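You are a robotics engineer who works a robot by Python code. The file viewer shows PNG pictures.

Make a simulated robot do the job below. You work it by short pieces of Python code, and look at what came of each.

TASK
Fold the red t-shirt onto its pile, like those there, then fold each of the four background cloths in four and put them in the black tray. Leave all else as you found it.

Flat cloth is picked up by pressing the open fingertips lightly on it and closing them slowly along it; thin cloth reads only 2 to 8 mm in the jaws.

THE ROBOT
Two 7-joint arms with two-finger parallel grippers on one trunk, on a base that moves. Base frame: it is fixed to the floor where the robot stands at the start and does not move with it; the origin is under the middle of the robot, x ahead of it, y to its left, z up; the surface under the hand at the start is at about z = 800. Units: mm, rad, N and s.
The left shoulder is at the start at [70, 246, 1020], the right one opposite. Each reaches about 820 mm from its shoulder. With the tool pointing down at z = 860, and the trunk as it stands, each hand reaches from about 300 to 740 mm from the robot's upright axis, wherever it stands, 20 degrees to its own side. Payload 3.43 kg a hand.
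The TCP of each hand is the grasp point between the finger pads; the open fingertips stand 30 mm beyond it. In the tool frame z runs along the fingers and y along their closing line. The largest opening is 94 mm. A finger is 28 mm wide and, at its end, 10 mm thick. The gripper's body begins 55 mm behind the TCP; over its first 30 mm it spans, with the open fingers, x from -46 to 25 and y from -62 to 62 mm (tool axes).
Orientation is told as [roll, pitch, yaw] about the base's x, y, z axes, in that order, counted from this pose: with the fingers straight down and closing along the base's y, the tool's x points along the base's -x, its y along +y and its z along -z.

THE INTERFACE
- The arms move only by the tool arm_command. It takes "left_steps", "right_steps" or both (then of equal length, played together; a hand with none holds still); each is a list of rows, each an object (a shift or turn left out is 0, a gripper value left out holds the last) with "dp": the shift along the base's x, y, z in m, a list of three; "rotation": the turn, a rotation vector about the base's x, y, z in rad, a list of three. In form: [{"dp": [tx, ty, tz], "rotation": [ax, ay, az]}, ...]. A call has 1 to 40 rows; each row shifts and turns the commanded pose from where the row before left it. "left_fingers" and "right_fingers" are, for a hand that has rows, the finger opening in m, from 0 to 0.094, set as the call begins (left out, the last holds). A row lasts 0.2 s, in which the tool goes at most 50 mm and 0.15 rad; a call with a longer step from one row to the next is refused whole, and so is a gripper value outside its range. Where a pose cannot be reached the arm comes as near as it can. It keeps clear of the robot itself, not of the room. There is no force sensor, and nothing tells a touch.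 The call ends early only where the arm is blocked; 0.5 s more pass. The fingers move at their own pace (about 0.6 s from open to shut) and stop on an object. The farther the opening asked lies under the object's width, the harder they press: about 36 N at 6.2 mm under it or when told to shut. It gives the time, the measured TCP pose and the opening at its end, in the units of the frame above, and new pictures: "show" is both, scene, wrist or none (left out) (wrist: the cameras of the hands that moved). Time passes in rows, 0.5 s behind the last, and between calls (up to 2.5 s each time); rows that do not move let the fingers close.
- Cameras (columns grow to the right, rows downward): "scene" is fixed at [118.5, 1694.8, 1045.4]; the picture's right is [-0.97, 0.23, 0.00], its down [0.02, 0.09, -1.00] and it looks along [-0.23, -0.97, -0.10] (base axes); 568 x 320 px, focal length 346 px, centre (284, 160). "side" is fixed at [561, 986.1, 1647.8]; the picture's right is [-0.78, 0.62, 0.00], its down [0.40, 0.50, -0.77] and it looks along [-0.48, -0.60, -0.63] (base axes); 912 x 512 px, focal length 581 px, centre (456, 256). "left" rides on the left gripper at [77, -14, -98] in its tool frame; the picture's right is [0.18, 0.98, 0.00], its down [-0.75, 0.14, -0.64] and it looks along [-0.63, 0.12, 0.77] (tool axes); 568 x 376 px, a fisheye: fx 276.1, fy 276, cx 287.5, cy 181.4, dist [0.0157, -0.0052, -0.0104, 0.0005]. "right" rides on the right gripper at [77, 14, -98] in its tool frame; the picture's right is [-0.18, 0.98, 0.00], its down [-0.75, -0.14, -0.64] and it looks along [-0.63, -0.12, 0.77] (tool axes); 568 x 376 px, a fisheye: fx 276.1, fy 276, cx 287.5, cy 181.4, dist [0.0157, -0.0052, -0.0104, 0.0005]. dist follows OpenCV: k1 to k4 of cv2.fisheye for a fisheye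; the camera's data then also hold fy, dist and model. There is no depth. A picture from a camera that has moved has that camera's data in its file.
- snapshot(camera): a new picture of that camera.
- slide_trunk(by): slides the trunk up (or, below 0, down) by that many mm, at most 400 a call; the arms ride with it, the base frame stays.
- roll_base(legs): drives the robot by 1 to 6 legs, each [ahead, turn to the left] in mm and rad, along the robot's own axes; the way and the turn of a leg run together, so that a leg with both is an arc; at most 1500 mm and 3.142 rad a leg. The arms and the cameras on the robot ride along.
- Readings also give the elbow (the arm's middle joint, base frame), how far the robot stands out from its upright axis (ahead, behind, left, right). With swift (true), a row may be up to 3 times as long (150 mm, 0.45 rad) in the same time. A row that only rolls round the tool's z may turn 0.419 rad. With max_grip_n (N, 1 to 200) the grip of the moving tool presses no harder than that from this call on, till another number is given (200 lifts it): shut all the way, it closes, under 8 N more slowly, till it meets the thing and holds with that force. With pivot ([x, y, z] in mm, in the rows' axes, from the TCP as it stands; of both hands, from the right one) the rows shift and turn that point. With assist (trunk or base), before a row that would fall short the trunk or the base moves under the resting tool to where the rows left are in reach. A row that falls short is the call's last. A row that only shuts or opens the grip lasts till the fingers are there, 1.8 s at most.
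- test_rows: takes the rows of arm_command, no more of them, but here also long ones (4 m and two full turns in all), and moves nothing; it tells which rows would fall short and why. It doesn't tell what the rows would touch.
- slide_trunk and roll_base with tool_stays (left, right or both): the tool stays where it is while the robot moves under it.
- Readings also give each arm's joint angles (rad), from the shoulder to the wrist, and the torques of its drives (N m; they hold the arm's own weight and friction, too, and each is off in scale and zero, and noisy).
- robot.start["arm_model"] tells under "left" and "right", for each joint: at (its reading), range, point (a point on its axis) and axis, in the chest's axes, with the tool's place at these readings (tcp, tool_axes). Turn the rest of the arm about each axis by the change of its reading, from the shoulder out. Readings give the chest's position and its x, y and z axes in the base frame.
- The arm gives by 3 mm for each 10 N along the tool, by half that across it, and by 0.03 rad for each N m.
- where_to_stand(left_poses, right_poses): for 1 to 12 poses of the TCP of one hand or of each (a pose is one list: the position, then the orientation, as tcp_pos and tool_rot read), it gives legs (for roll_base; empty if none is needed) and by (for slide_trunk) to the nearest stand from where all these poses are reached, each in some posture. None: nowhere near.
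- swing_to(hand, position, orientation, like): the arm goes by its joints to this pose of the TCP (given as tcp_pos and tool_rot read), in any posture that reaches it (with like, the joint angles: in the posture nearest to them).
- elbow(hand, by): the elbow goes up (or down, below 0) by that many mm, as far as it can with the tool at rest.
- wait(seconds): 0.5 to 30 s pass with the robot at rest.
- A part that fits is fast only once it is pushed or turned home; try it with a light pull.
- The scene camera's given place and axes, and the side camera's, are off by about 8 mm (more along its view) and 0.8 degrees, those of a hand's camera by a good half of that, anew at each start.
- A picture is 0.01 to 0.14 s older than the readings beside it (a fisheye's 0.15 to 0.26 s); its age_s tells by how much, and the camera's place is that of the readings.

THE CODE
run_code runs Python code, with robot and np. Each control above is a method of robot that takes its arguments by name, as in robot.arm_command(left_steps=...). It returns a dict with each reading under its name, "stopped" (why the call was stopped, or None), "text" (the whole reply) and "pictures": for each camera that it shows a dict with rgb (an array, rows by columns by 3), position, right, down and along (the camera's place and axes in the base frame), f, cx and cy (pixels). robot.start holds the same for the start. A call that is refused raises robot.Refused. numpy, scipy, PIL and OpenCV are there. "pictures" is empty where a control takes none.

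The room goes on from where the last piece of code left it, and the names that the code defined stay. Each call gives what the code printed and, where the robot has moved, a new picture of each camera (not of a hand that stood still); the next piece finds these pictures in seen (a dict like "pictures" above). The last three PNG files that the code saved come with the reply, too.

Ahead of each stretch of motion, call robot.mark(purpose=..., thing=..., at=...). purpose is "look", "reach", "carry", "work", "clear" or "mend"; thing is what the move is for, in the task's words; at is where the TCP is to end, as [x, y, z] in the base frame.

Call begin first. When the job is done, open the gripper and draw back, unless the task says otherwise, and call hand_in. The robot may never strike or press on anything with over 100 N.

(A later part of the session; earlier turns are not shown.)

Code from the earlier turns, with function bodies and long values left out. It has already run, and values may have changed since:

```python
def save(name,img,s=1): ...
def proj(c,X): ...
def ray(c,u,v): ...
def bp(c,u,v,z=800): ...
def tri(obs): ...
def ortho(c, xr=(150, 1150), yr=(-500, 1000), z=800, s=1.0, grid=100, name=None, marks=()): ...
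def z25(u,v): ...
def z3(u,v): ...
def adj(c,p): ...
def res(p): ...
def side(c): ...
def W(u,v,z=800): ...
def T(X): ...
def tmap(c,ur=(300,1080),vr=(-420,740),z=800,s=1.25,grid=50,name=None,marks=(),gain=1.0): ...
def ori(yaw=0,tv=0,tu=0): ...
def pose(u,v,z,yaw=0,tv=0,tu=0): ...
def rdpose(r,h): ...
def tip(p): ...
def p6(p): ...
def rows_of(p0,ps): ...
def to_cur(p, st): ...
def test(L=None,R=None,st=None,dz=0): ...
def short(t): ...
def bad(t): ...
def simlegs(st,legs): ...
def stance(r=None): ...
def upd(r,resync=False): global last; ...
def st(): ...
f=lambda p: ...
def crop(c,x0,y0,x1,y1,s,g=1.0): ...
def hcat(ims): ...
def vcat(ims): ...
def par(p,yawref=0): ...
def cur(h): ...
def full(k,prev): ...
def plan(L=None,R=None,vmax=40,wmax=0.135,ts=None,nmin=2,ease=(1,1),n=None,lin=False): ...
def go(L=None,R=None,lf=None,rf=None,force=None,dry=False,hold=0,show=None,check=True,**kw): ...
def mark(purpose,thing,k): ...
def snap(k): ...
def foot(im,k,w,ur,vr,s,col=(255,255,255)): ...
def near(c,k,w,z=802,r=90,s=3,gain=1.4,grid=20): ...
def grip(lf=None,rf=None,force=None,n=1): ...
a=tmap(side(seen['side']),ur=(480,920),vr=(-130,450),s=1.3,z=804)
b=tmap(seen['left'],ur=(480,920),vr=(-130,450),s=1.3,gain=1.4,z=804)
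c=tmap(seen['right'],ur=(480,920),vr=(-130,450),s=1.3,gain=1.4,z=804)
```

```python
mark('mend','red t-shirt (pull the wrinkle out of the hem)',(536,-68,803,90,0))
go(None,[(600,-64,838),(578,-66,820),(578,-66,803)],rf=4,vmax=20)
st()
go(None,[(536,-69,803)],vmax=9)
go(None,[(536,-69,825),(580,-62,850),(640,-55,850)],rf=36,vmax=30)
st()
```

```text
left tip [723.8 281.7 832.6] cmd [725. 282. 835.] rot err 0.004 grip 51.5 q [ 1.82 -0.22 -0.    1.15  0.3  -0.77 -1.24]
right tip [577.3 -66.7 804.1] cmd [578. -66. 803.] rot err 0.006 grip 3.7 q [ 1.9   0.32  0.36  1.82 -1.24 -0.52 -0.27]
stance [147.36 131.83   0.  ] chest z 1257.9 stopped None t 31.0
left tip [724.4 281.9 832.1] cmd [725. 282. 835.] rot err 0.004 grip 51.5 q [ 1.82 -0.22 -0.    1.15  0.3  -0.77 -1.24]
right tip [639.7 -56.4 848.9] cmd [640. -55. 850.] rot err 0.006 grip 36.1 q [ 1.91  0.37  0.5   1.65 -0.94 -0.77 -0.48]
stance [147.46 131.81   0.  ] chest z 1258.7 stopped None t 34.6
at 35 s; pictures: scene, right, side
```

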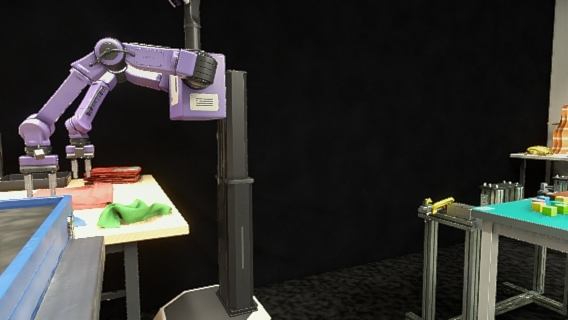

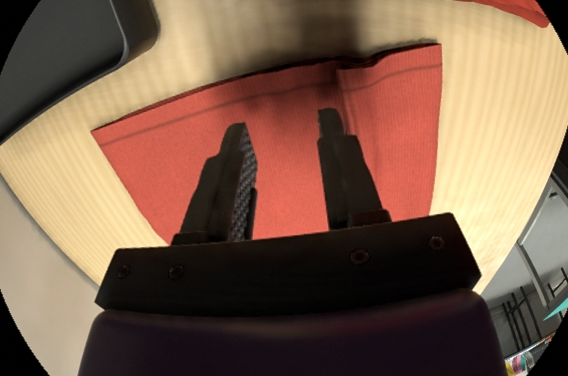

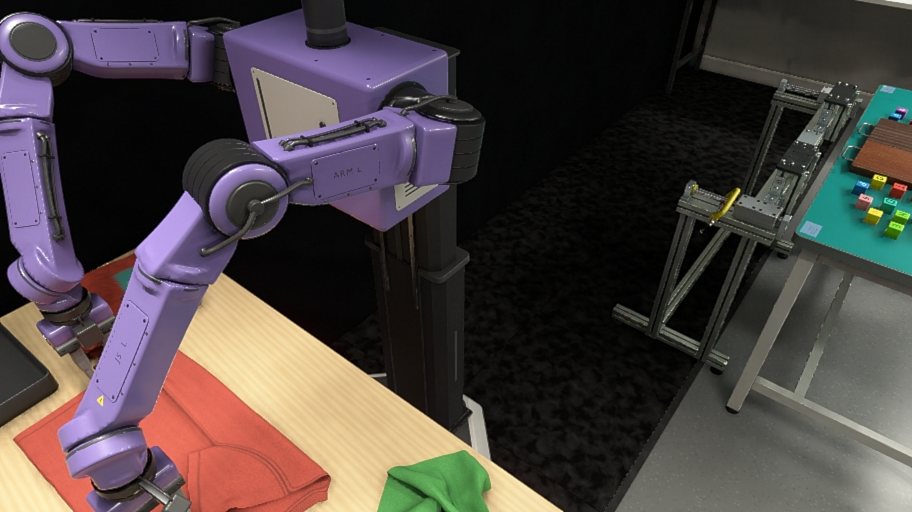

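```python
c0=seen['right']
mark('reach','red t-shirt (far sleeve and hem corner)',(850,300,802,-90))
upd(robot.roll_base(legs=[[125,0]]),True); st()
l,r_,s_=snap('left'),snap('right'),snap('side')
a=tmap(s_,ur=(480,920),vr=(-130,450),s=1.3,z=803)
b=tmap(l,ur=(480,920),vr=(-130,450),s=1.3,gain=1.4,z=803)
c=tmap(r_,ur=(480,920),vr=(-130,450),s=1.3,gain=1.4,z=803)
d=tmap(c0,ur=(480,920),vr=(-130,450),s=1.3,gain=1.4,z=803)
save('a.png',vcat([hcat([a,b]),hcat([c,d])]))
```

```text
left tip [847.2 280.6 832.2] cmd [847.2 280.6 832.2] rot err 0.000 grip 51.5 q [ 1.81 -0.22 -0.01  1.14  0.3  -0.78 -1.23]
right tip [761.6 -58.2 850.7] cmd [761.6 -58.2 850.7] rot err 0.000 grip 36.1 q [ 1.92  0.37  0.5   1.66 -0.95 -0.77 -0.48]
stance [269.02 128.42   0.  ] chest z 1257.3 stopped None t 36.5
at 37 s; pictures: scene, right, left, side, a.png
```

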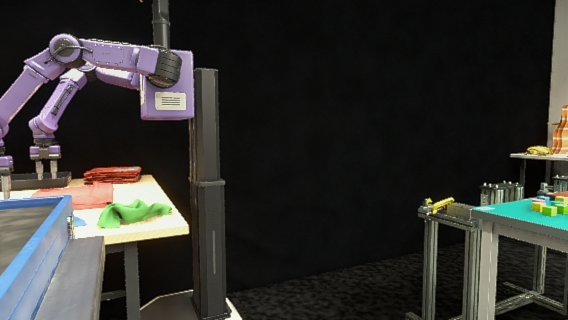

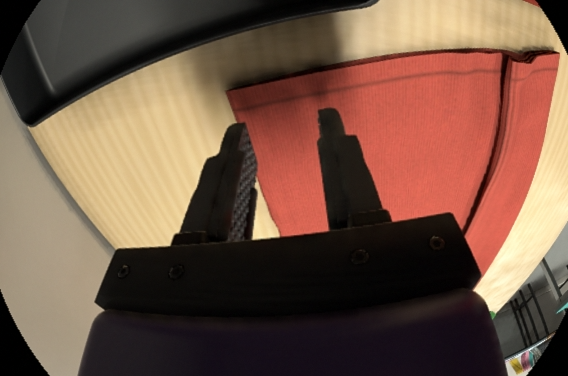

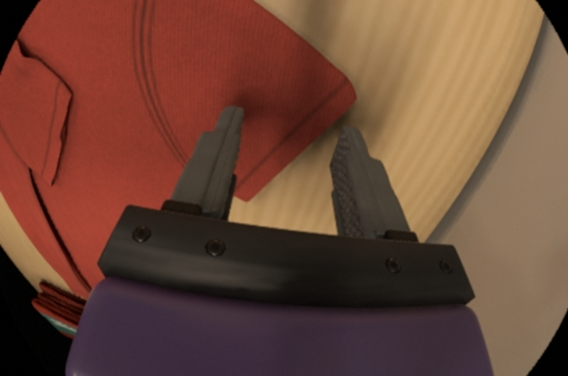

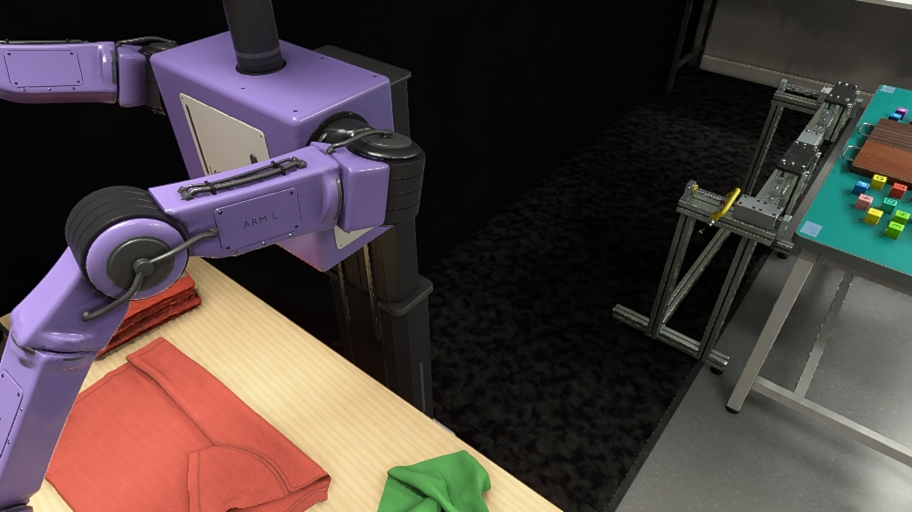

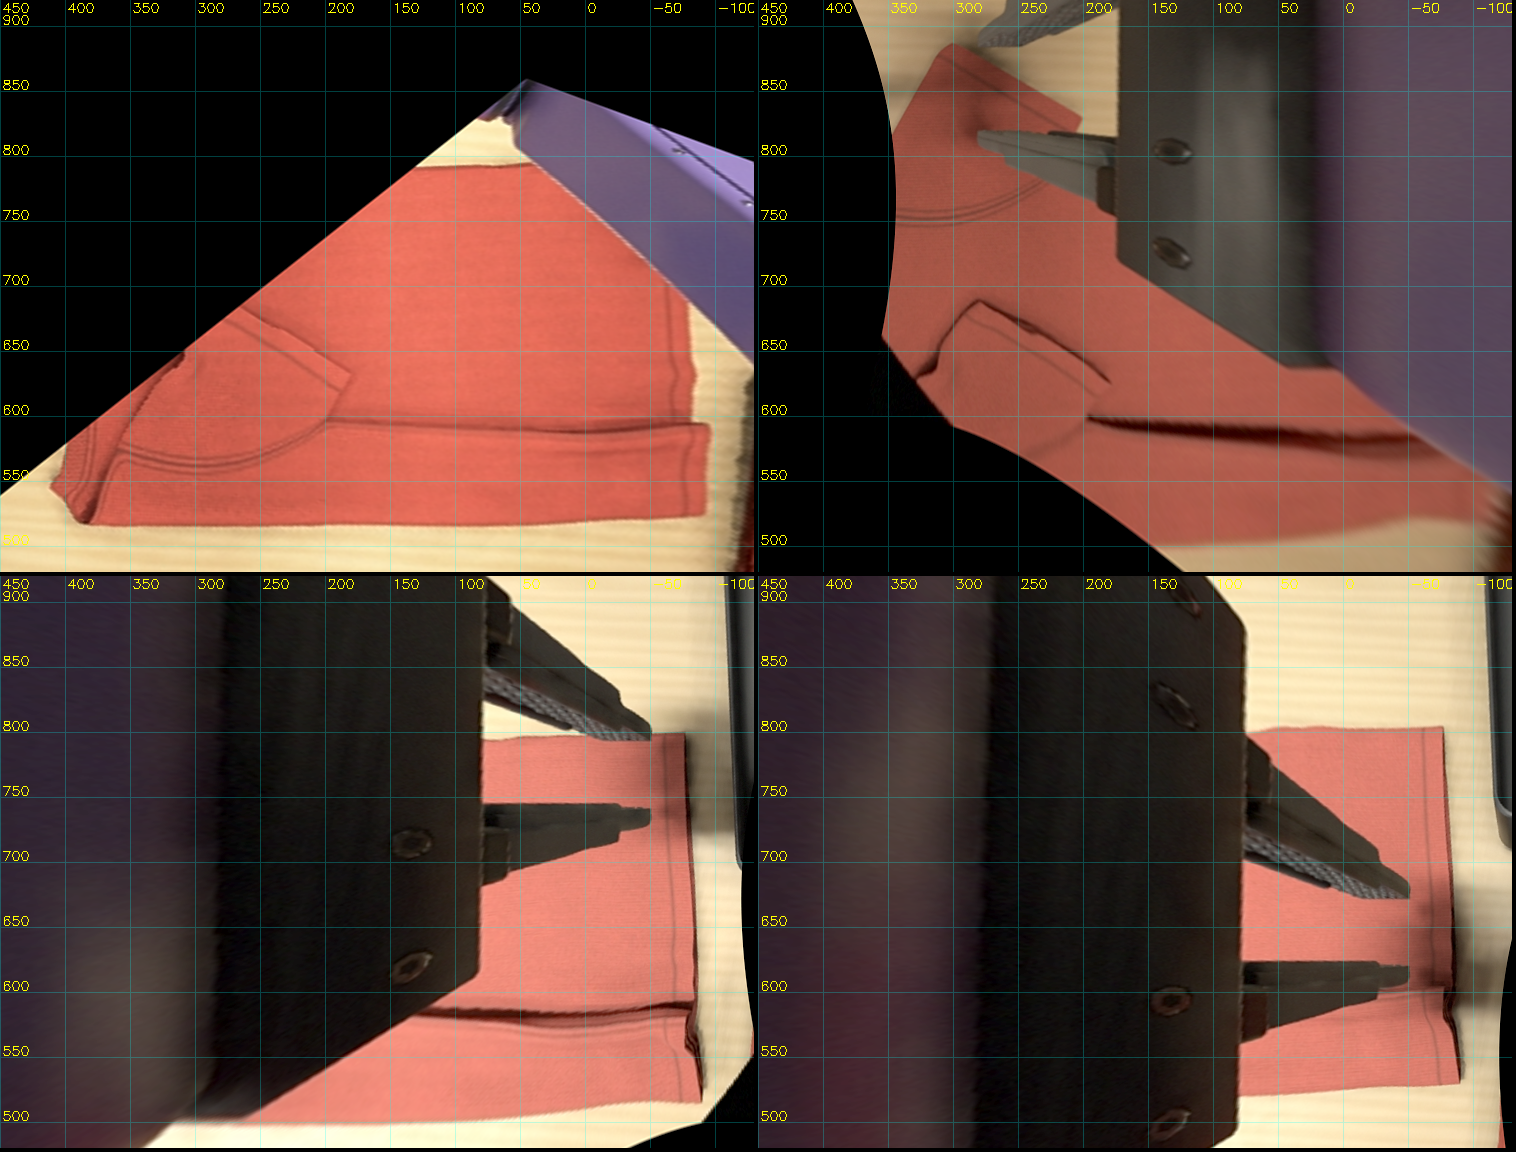

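```python
mark('reach','red t-shirt (far sleeve and hem corner)',(864,298,800,-90))
go([(862,296,820,-90,0,0),(864,298,800.2)],[(776,-57,825,90,0,0),(778,-57,800)],lf=26,rf=26,vmax=16)
st()
l,r_=snap('left'),snap('right')
save('a.png',hcat([crop(l,200,50,380,200,4,1.6),crop(r_,200,50,380,200,4,1.6)]))
```

```text
left tip [865.7 299.7 803.1] cmd [864.  298.  800.2] rot err 0.001 grip 25.9 q [ 1.67 -0.18 -0.03  0.95  0.29 -0.83 -1.24]
right tip [777.9 -54.8 801.7] cmd [778. -57. 800.] rot err 0.006 grip 26.4 q [ 1.76  0.31  0.51  1.48 -0.94 -0.74 -0.54]
stance [269.02 128.42   0.  ] chest z 1258.5 stopped None t 38.4
at 38 s; pictures: scene, right, left, side, a.png
```

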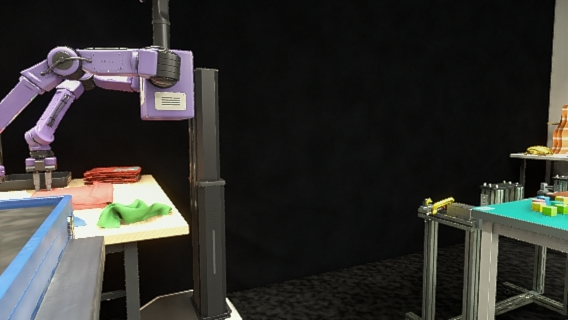

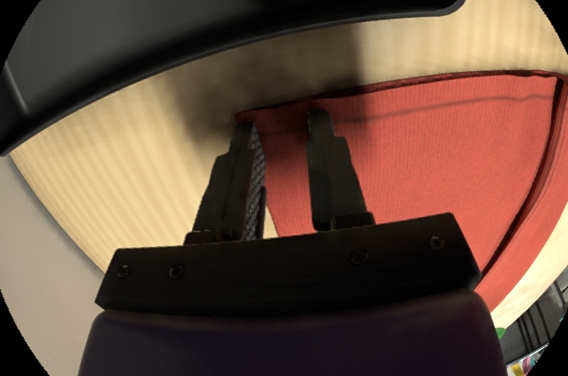

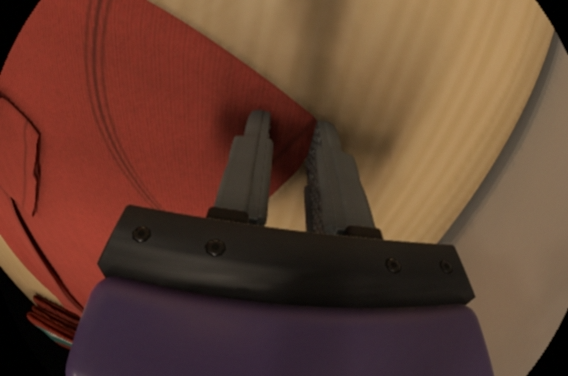

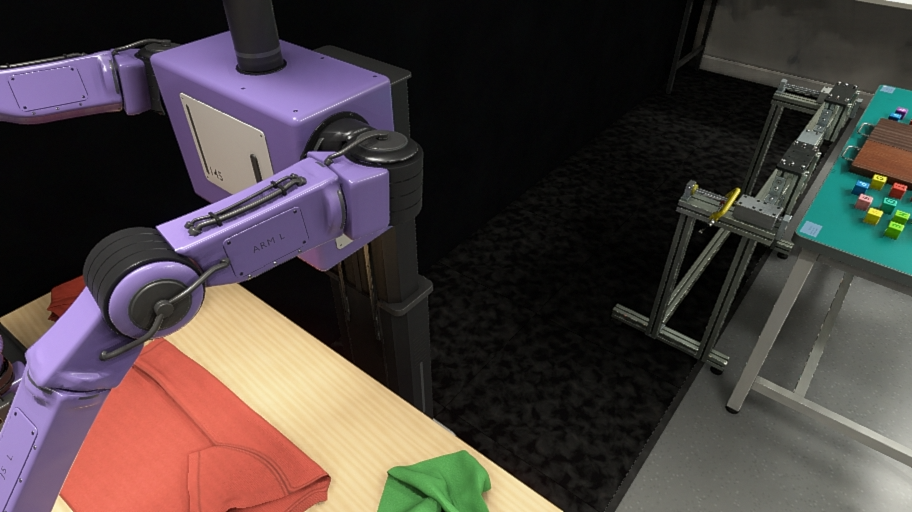

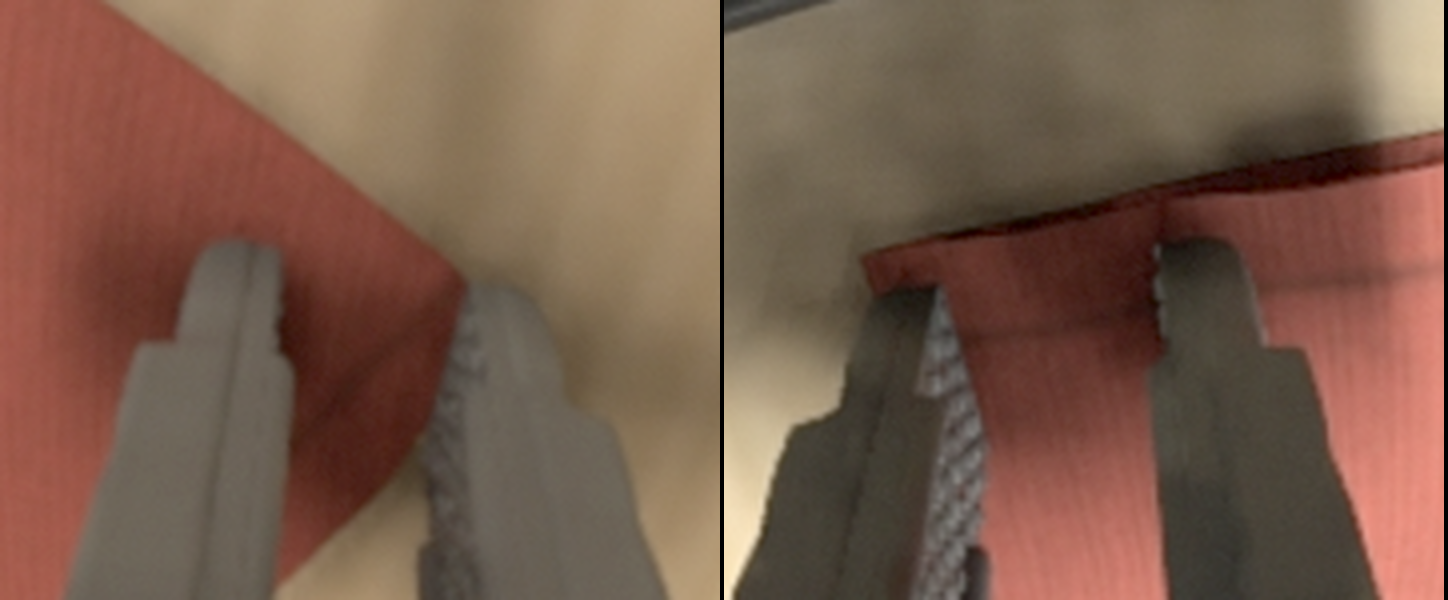

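```python
grip(0,0,30); st()
l,r_,s_=snap('left'),snap('right'),snap('side')
save('a.png',hcat([crop(l,200,50,380,200,3,1.6),crop(r_,200,50,380,200,3,1.6),tmap(s_,ur=(480,830),vr=(-130,450),s=1.0,z=803)]))
```

```text
left tip [864.3 299.5 804. ] cmd [864.  298.  800.2] rot err 0.001 grip 1.9 q [ 1.67 -0.18 -0.03  0.96  0.28 -0.83 -1.24]
right tip [778.1 -54.5 801.8] cmd [778. -57. 800.] rot err 0.008 grip 3.5 q [ 1.76  0.31  0.51  1.48 -0.94 -0.73 -0.54]
stance [269.02 128.42   0.  ] chest z 1258.5 stopped None t 39.6
at 40 s; pictures: scene, right, left, side, a.png
```

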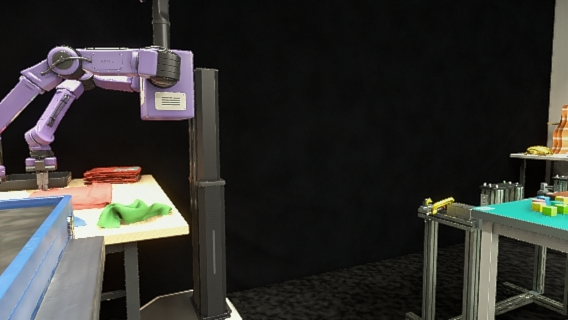

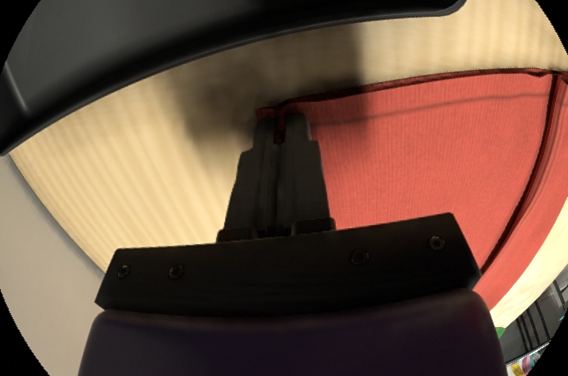

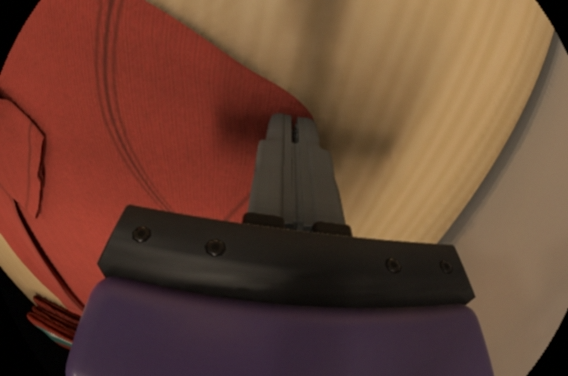

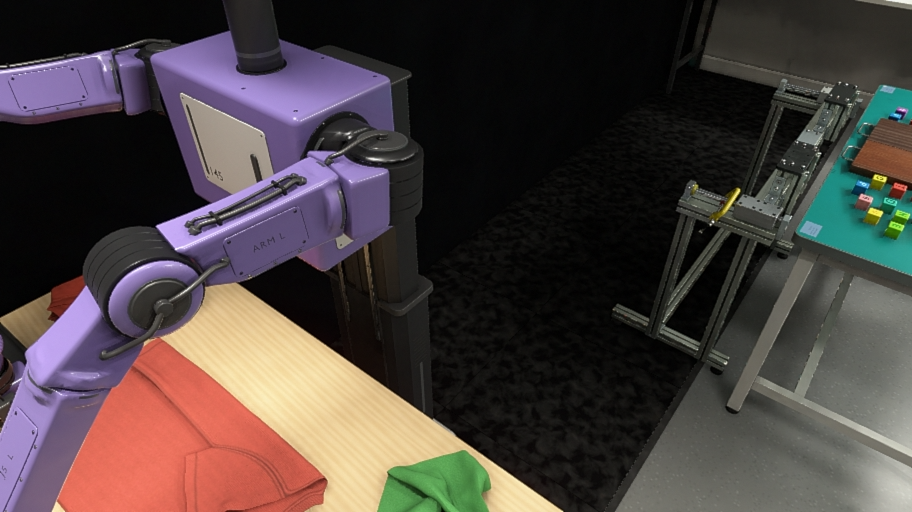

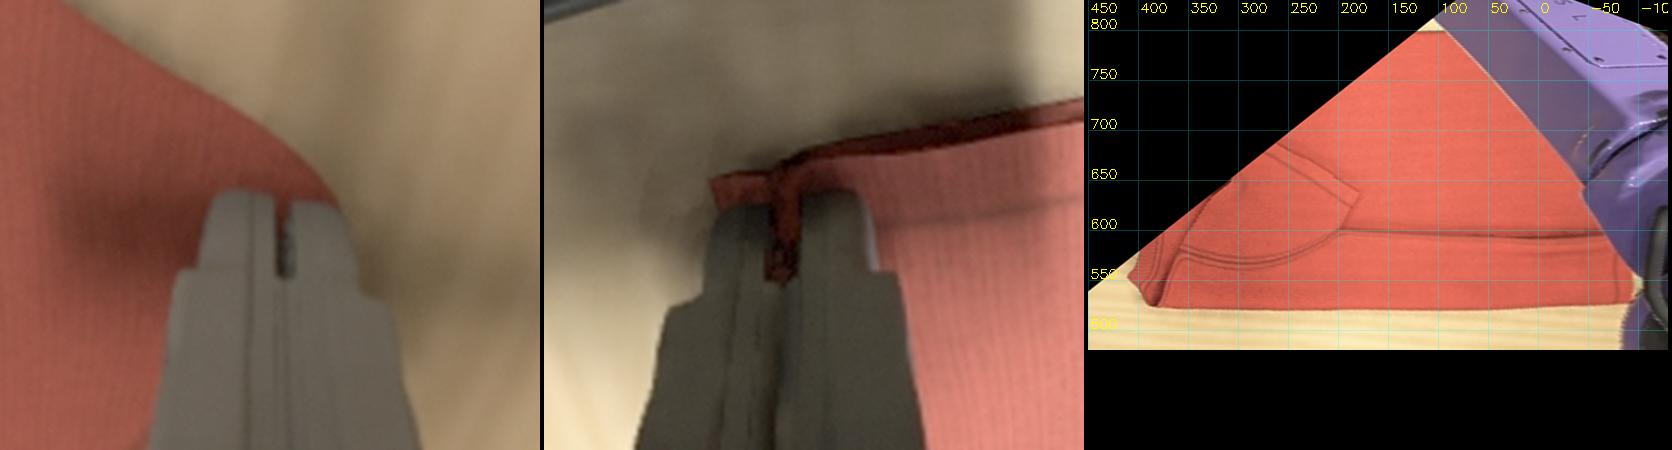

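```python
mark('work','red t-shirt (fold far side in)',(565,298,818,-90,-20))
go([(854,298,828)],[(775,-57,813)],vmax=14)
st()
l,r_=snap('left'),snap('right')
save('a.png',hcat([crop(l,200,50,380,200,3,1.6),crop(r_,200,50,380,200,3,1.6)]))
```

```text
left tip [854.5 299.2 830.6] cmd [854. 298. 828.] rot err 0.003 grip 1.9 q [ 1.8  -0.18 -0.01  1.12  0.28 -0.78 -1.26]
right tip [775.7 -55.2 813.1] cmd [775. -57. 813.] rot err 0.007 grip 3.4 q [ 1.8   0.32  0.5   1.52 -0.94 -0.73 -0.53]
stance [269.02 128.42   0.  ] chest z 1258.5 stopped None t 40.7
at 41 s; pictures: scene, right, left, side, a.png
```

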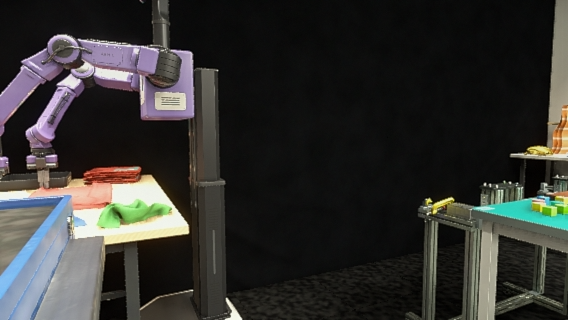

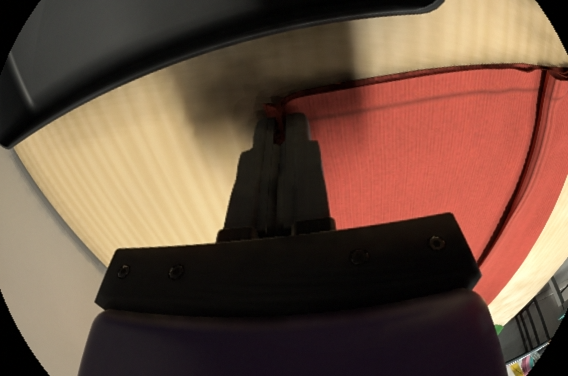

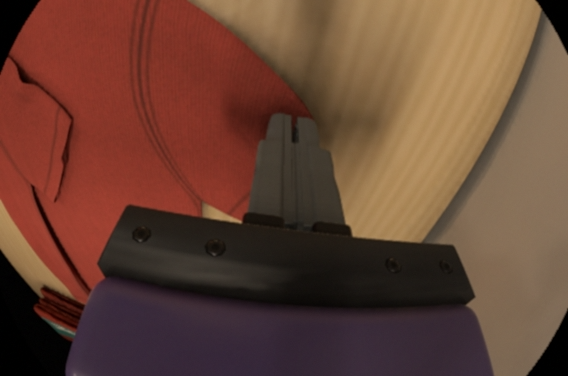

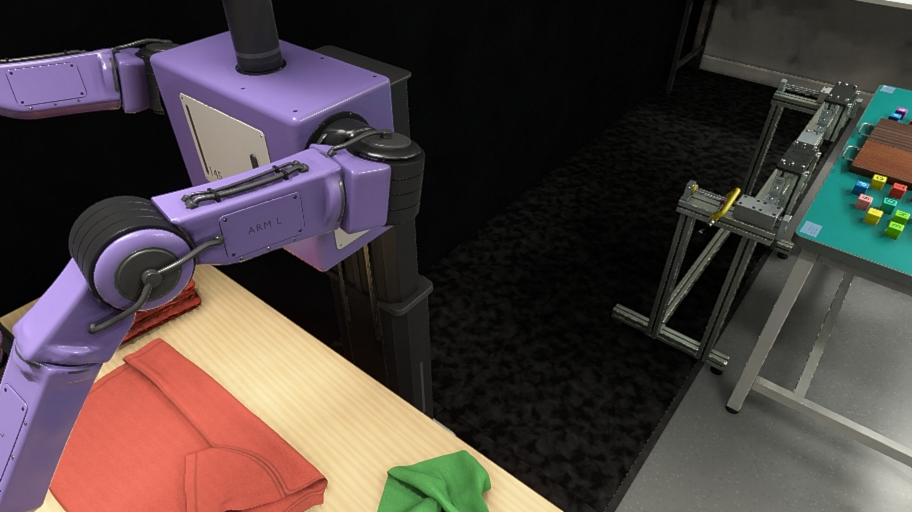

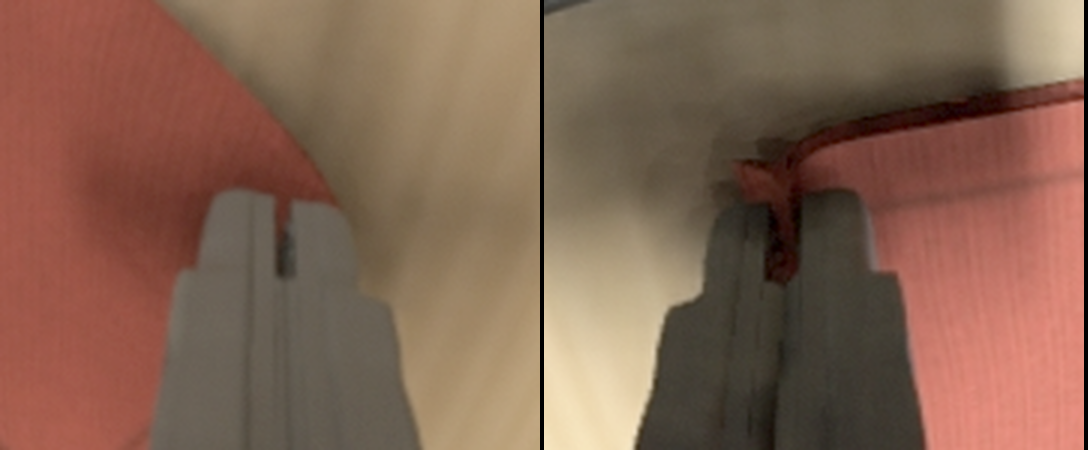

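```python
go([(805,298,876,-90,-5),(712,298,920,-90,-14),(620,298,877,-90,-24),(566,298,818,-90,-30)],
   [(757,-57,836,90,-5),(720,-57,854,90,-14),(683,-57,839,90,-24),(663,-57,817,90,-30)],vmax=26)
st()
l,r_,s_=snap('left'),snap('right'),snap('side')
save('a.png',vcat([hcat([tmap(l,ur=(480,800),vr=(-130,450),s=1.3,z=804,gain=1.4),tmap(r_,ur=(480,800),vr=(-130,450),s=1.3,z=804,gain=1.4)]),hcat([tmap(s_,ur=(480,800),vr=(-130,450),s=1.3,z=804),crop(l,230,60,350,190,3,1.6),crop(r_,230,60,350,190,3,1.6)])]))
```

```text
left tip [568.8 297.2 819.6] cmd [566. 298. 818.] rot err 0.002 grip 1.9 q [ 1.83 -0.18  0.25  2.39 -0.05  1.31 -1.98]
right tip [663.3 -54.1 818.2] cmd [663. -57. 817.] rot err 0.006 grip 3.7 q [ 1.8   0.44  0.39  2.22 -2.53 -1.1   1.16]
stance [269.02 128.42   0.  ] chest z 1258.9 stopped None t 45.3
at 45 s; pictures: scene, right, left, side, a.png
```

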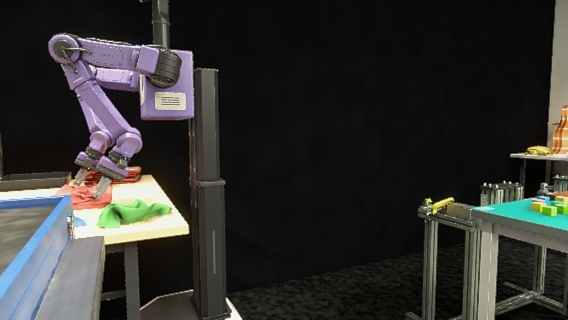

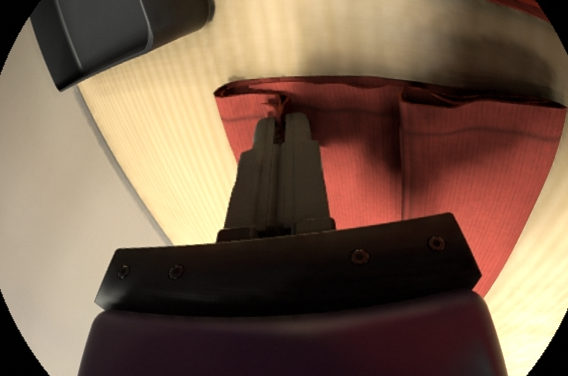

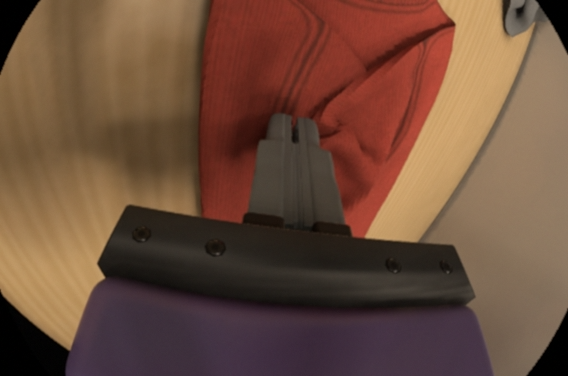

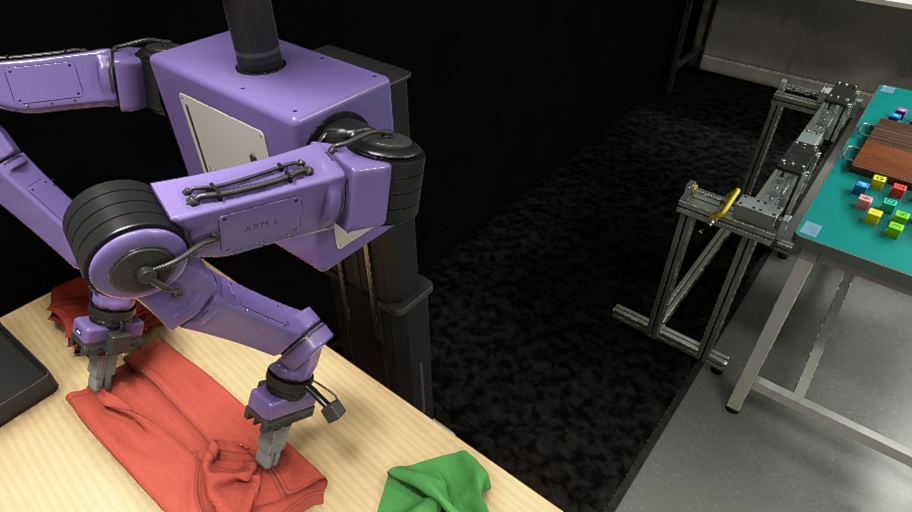

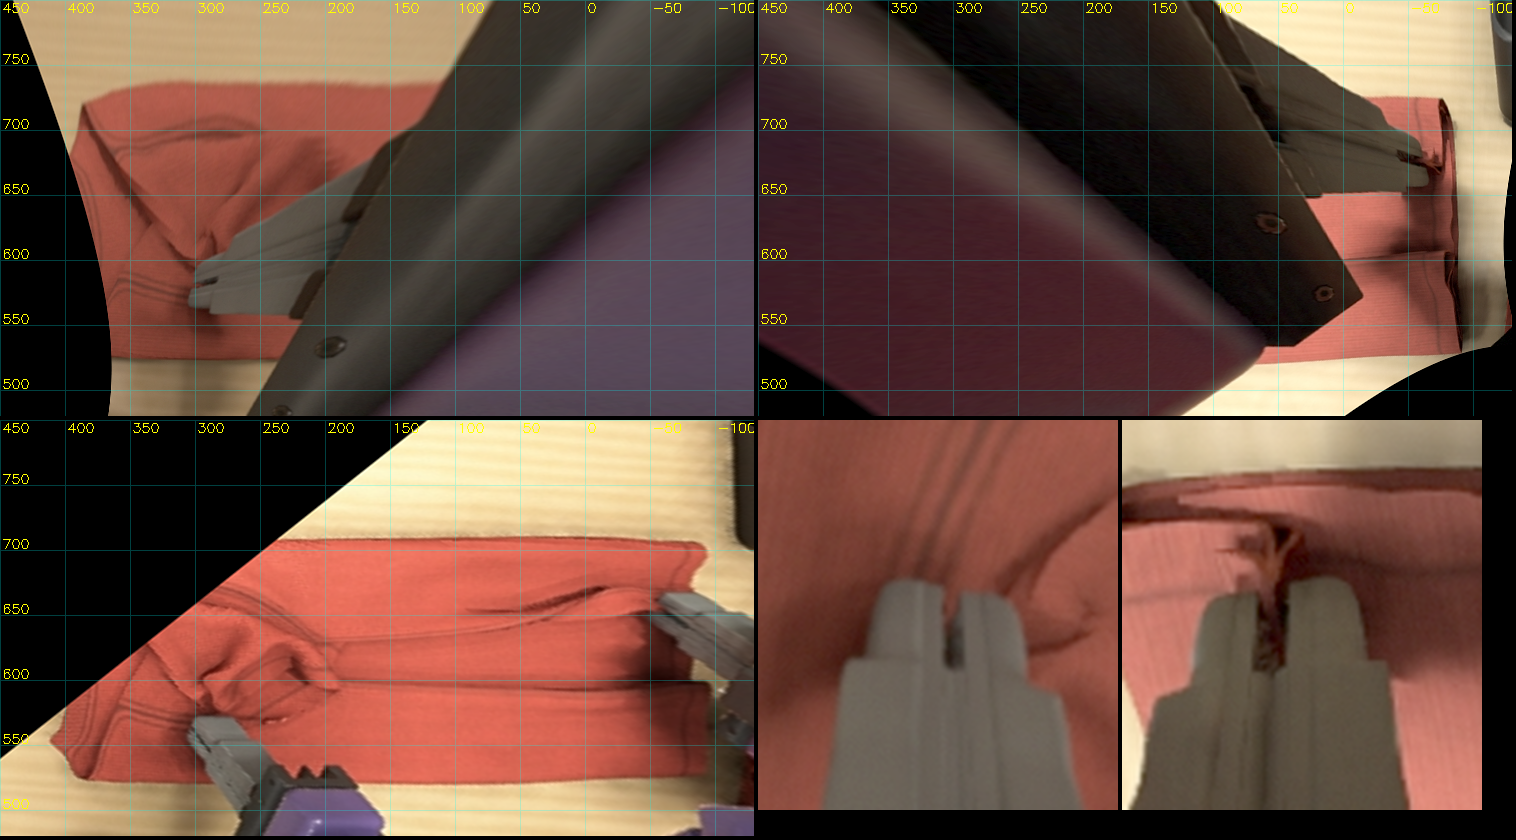

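```python
go([(544,301,818,-90,-30)],[(660,-57,816,90,-30)],vmax=9)
l=snap('left')
mark('clear','red t-shirt',(540,301,840,-90,-25))
grip(20,20)
go([(537,301,845,-90,-22)],[(648,-57,845,90,-22)],vmax=14)
st()
l2,r_,s_=snap('left'),snap('right'),snap('side')
save('a.png',hcat([crop(l,230,0,470,200,3,1.6),crop(l2,230,0,470,200,3,1.6)]))
```

```text
rows 3 left hand would fall short: row 3 (row 3: joint 4 at its end (1 is at the shoulder); short by 5.0 mm and 0.017 rad; the last pose is in reach with the trunk moved by -450.0 mm; with assist the robot looks for a place from which the rows are in reach)
Traceback (most recent call last):
  File "code32", line 6, in <module>
    go([(537,301,845,-90,-22)],[(648,-57,845,90,-22)],vmax=14)
    ~~^^^^^^^^^^^^^^^^^^^^^^^^^^^^^^^^^^^^^^^^^^^^^^^^^^^^^^^^
  File "code15", line 46, in go
    raise RuntimeError('not in reach')
RuntimeError: not in reach
at 48 s; pictures: scene, right, left, side
```

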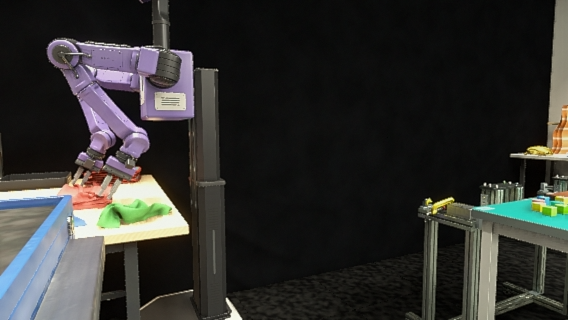

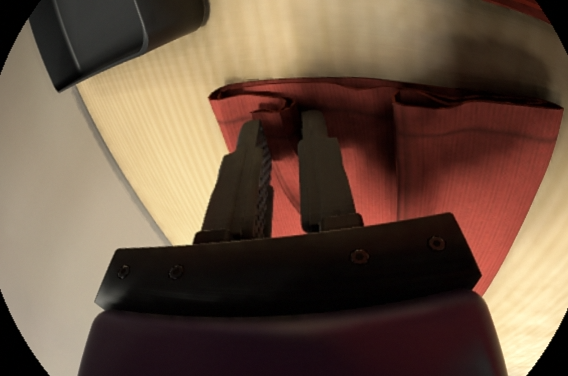

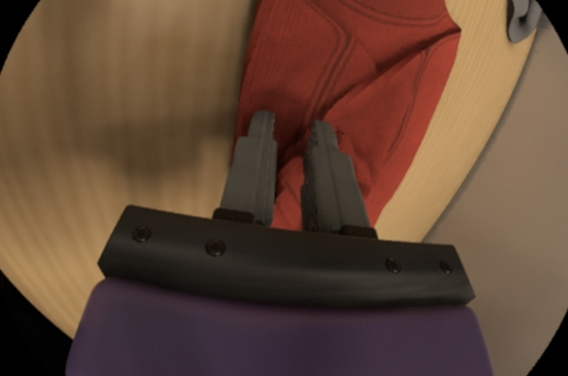

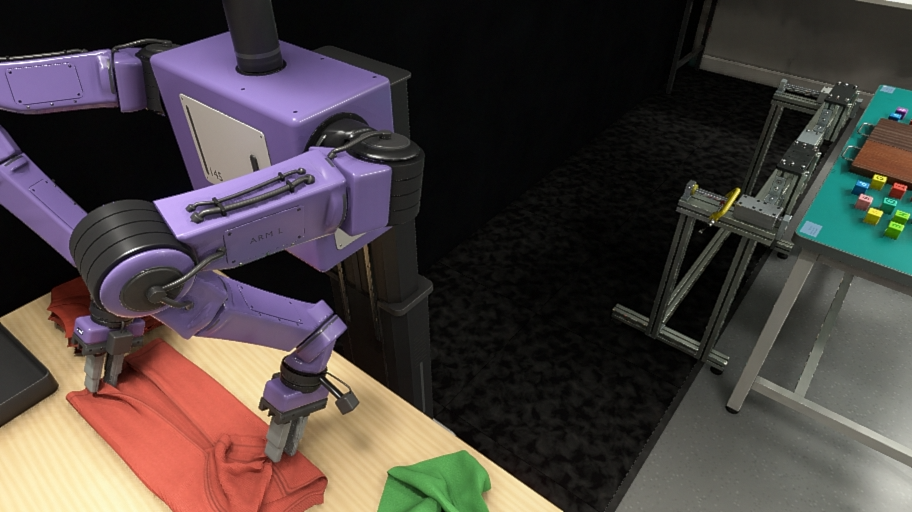

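```python
st()
save('a.png',hcat([crop(seen['side'],170,410,340,512,5,1.2),crop(seen['right'],200,60,420,240,3,1.7)]))
```

```text
left tip [545.2 301.7 819.7] cmd [544. 301. 818.] rot err 0.004 grip 19.5 q [ 1.77 -0.15  0.25  2.43 -0.1   1.43 -2.03]
right tip [659.8 -54.8 815.5] cmd [660. -57. 816.] rot err 0.005 grip 19.8 q [ 1.79  0.44  0.39  2.22 -2.54 -1.11  1.16]
stance [269.02 128.42   0.  ] chest z 1257.9 stopped None t 47.5
at 48 s; pictures: a.png
```

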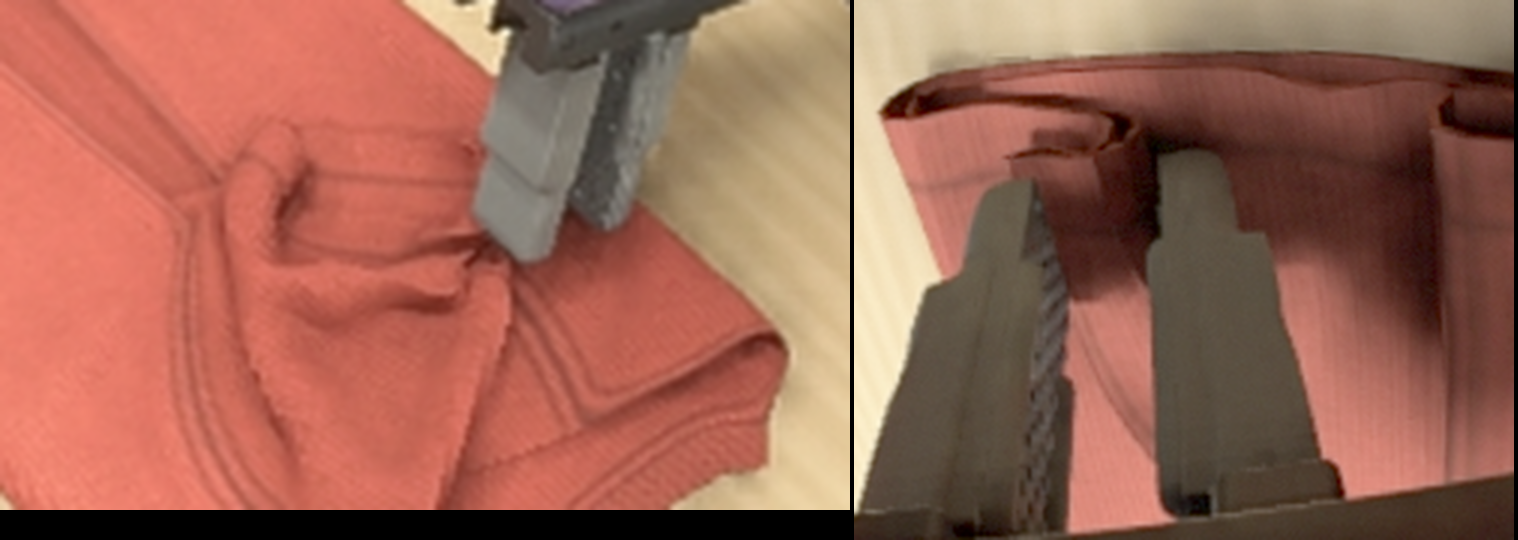

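```python
mark('work','red t-shirt (smooth the folded side)',(665,280,850,-65,0))
go([(555,301,832,-88,-22),(585,298,850,-80,-10),(630,290,856,-70,0),(665,282,852,-62,0)],
   [(668,-57,821,90,-8),(667,-57,813,90,10),(632,-57,812.5,90,10),(622,-57,845,90,5)],vmax=17)
st()
l,r_,s_=snap('left'),snap('right'),snap('side')
save('a.png',hcat([tmap(l,ur=(500,740),vr=(150,430),s=2.5,z=810,gain=1.4,grid=20),tmap(s_,ur=(500,740),vr=(150,430),s=2.5,z=810,grid=20)]))
```

```text
left tip [665.4 282.  855.5] cmd [665. 282. 852.] rot err 0.006 grip 19.6 q [ 2.07  0.22  0.41  2.02  1.62  0.55 -3.  ]
right tip [621.7 -55.1 845.6] cmd [622. -57. 845.] rot err 0.002 grip 19.8 q [ 2.08  0.3   0.33  2.11 -1.24 -0.52 -0.14]
stance [269.02 128.42   0.  ] chest z 1258.1 stopped None t 52.7
at 53 s; pictures: scene, right, left, side, a.png
```

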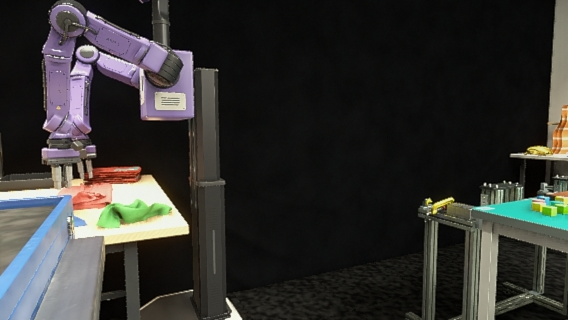

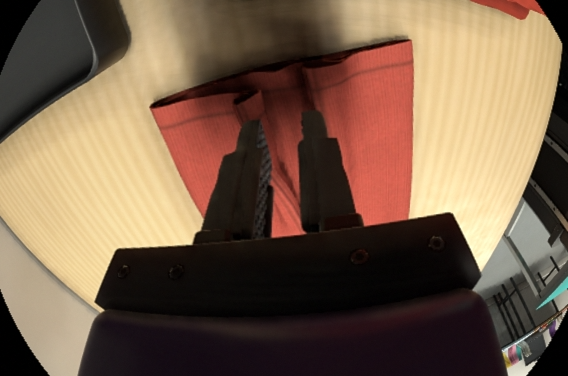

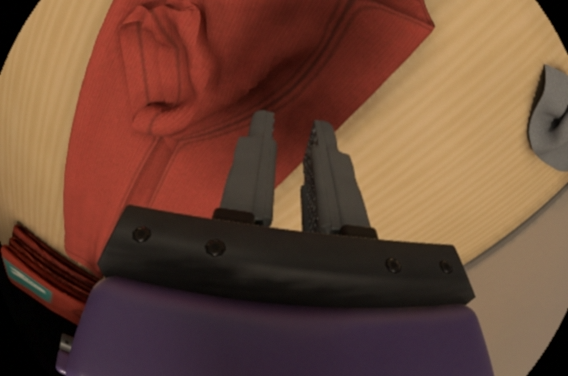

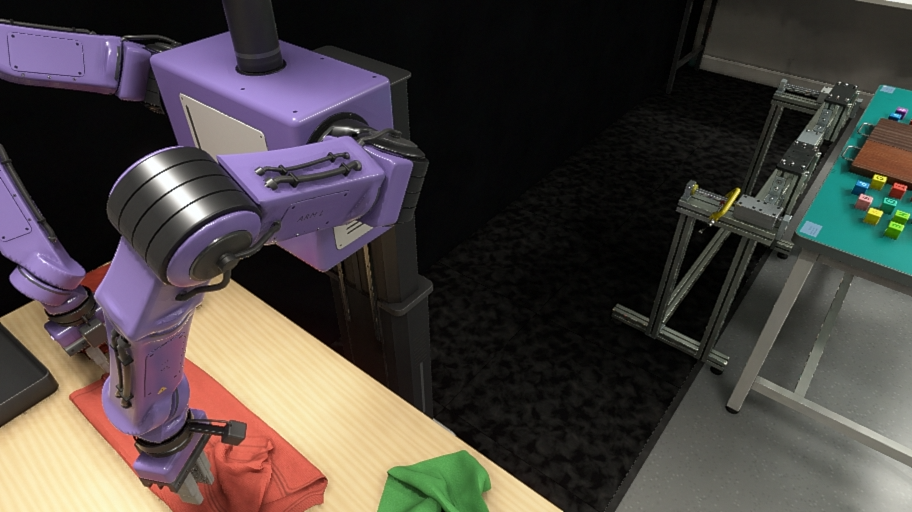

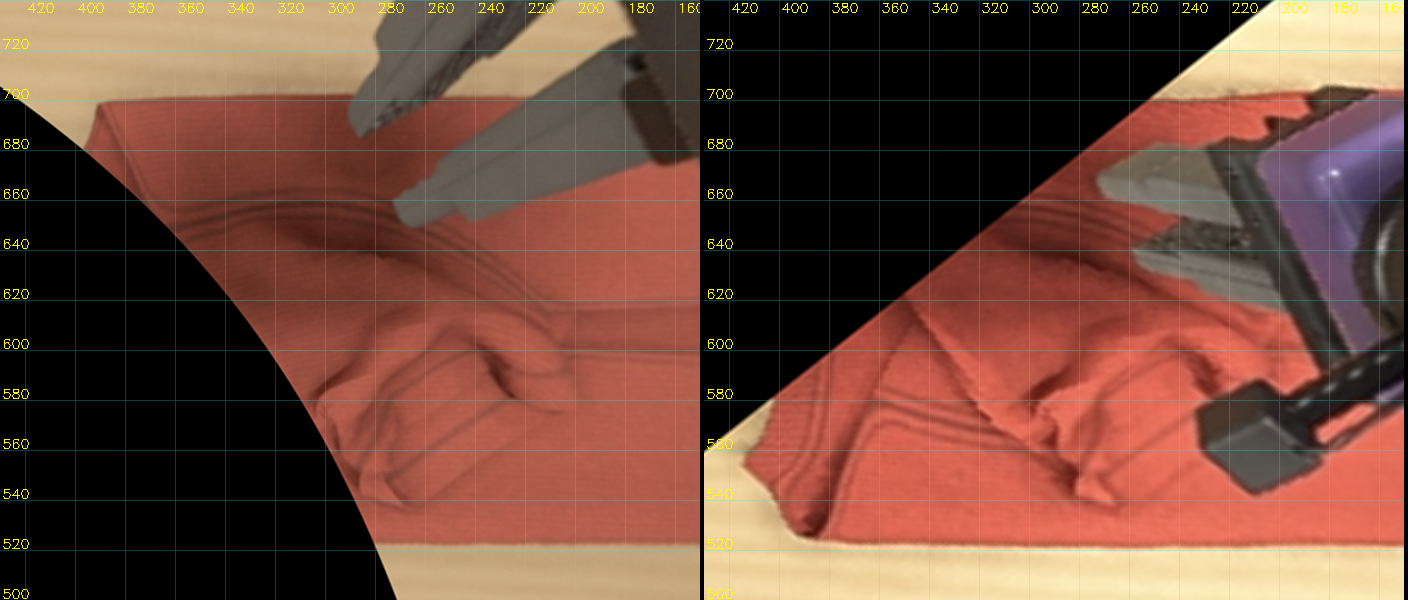

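```python
go([(664,280,825,-58),(660,277,809.5,-58),(620,258,809.5,-55),(572,236,809.5,-52),(562,232,840,-50),(590,260,880,-35)],None,vmax=20)
st()
l,s_=snap('left'),snap('side')
save('a.png',hcat([tmap(l,ur=(500,740),vr=(150,430),s=2.5,z=810,gain=1.4,grid=20),tmap(s_,ur=(500,740),vr=(150,430),s=2.5,z=810,grid=20)]))
```

```text
left tip [590.5 261.  883.1] cmd [590. 260. 880.] rot err 0.003 grip 19.6 q [ 2.16  0.22  0.48  2.28  1.37  0.6  -2.16]
right tip [621.8 -55.  845.6] cmd [622. -57. 845.] rot err 0.002 grip 19.8 q [ 2.08  0.3   0.33  2.11 -1.24 -0.52 -0.14]
stance [269.02 128.42   0.  ] chest z 1258.1 stopped None t 57.1
at 57 s; pictures: scene, left, side, a.png
```

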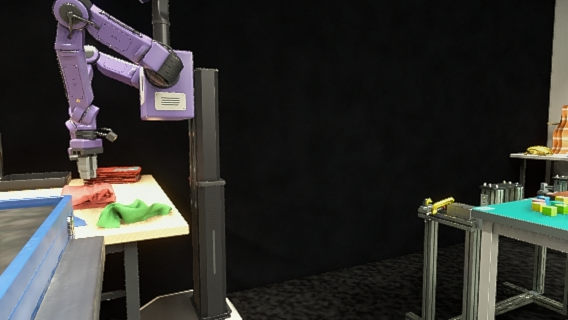

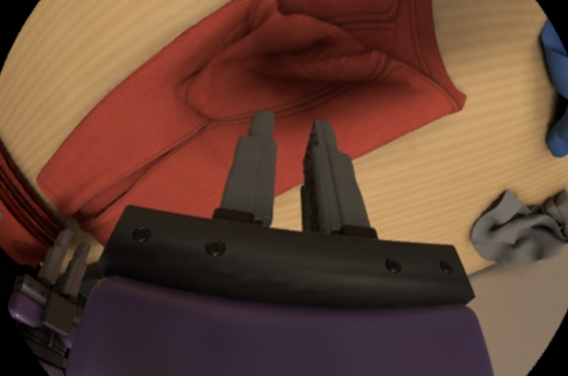

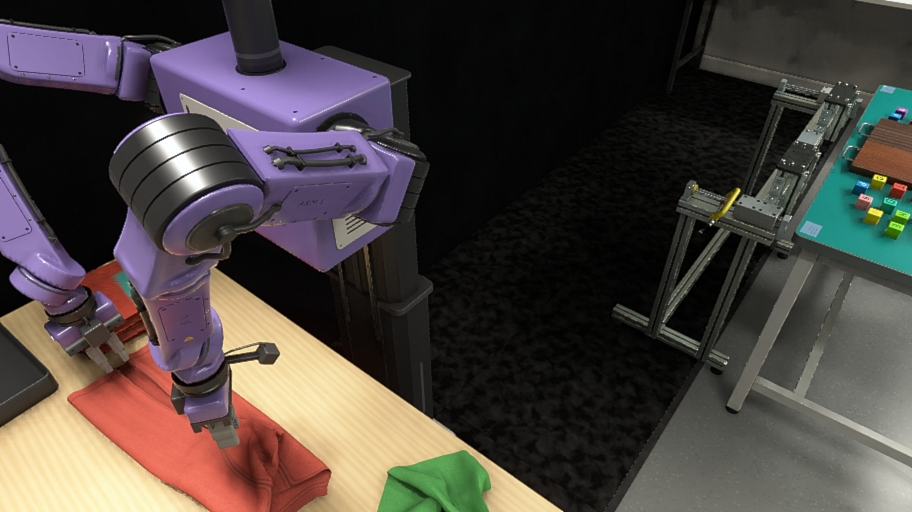

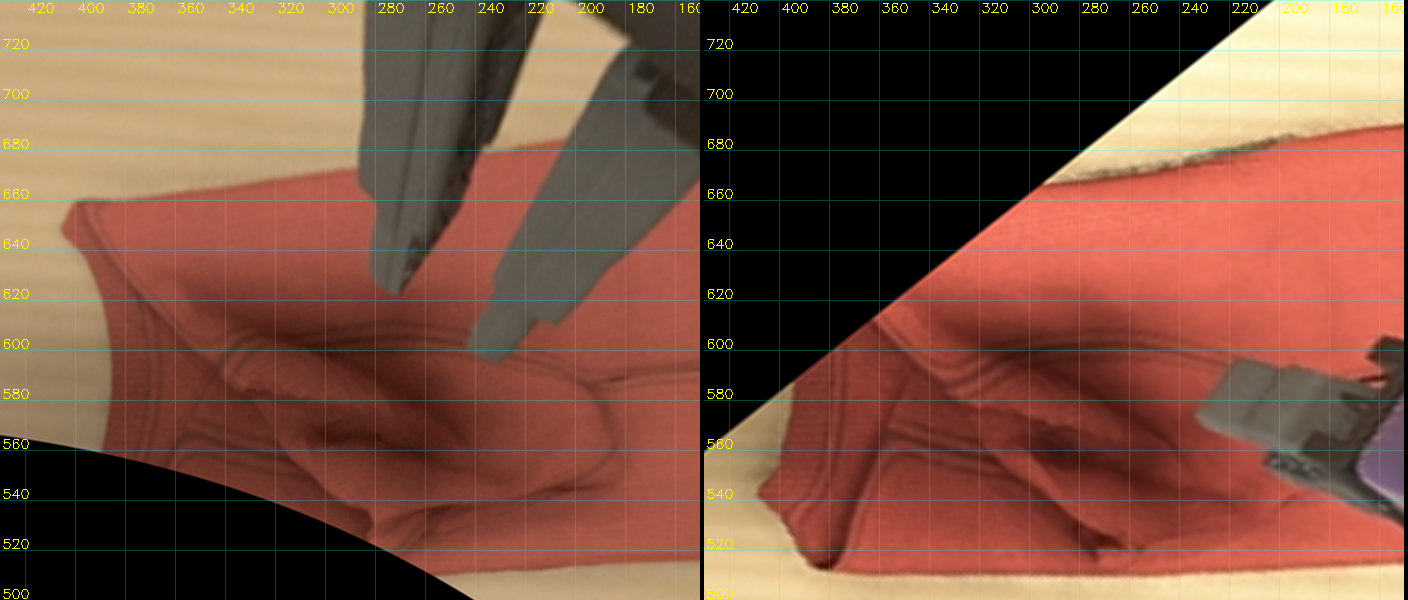

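```python
save('a.png',hcat([crop(seen['side'],200,405,340,512,5,1.3),crop(seen['left'],170,0,420,140,3.5,1.7)]))
save('b.png',hcat([tmap(seen['left'],ur=(480,740),vr=(-120,430),s=1.4,z=806,gain=1.4),tmap(side(seen['side']),ur=(480,740),vr=(-120,430),s=1.4,z=806)]))
```

```text
at 57 s; pictures: a.png, b.png
```

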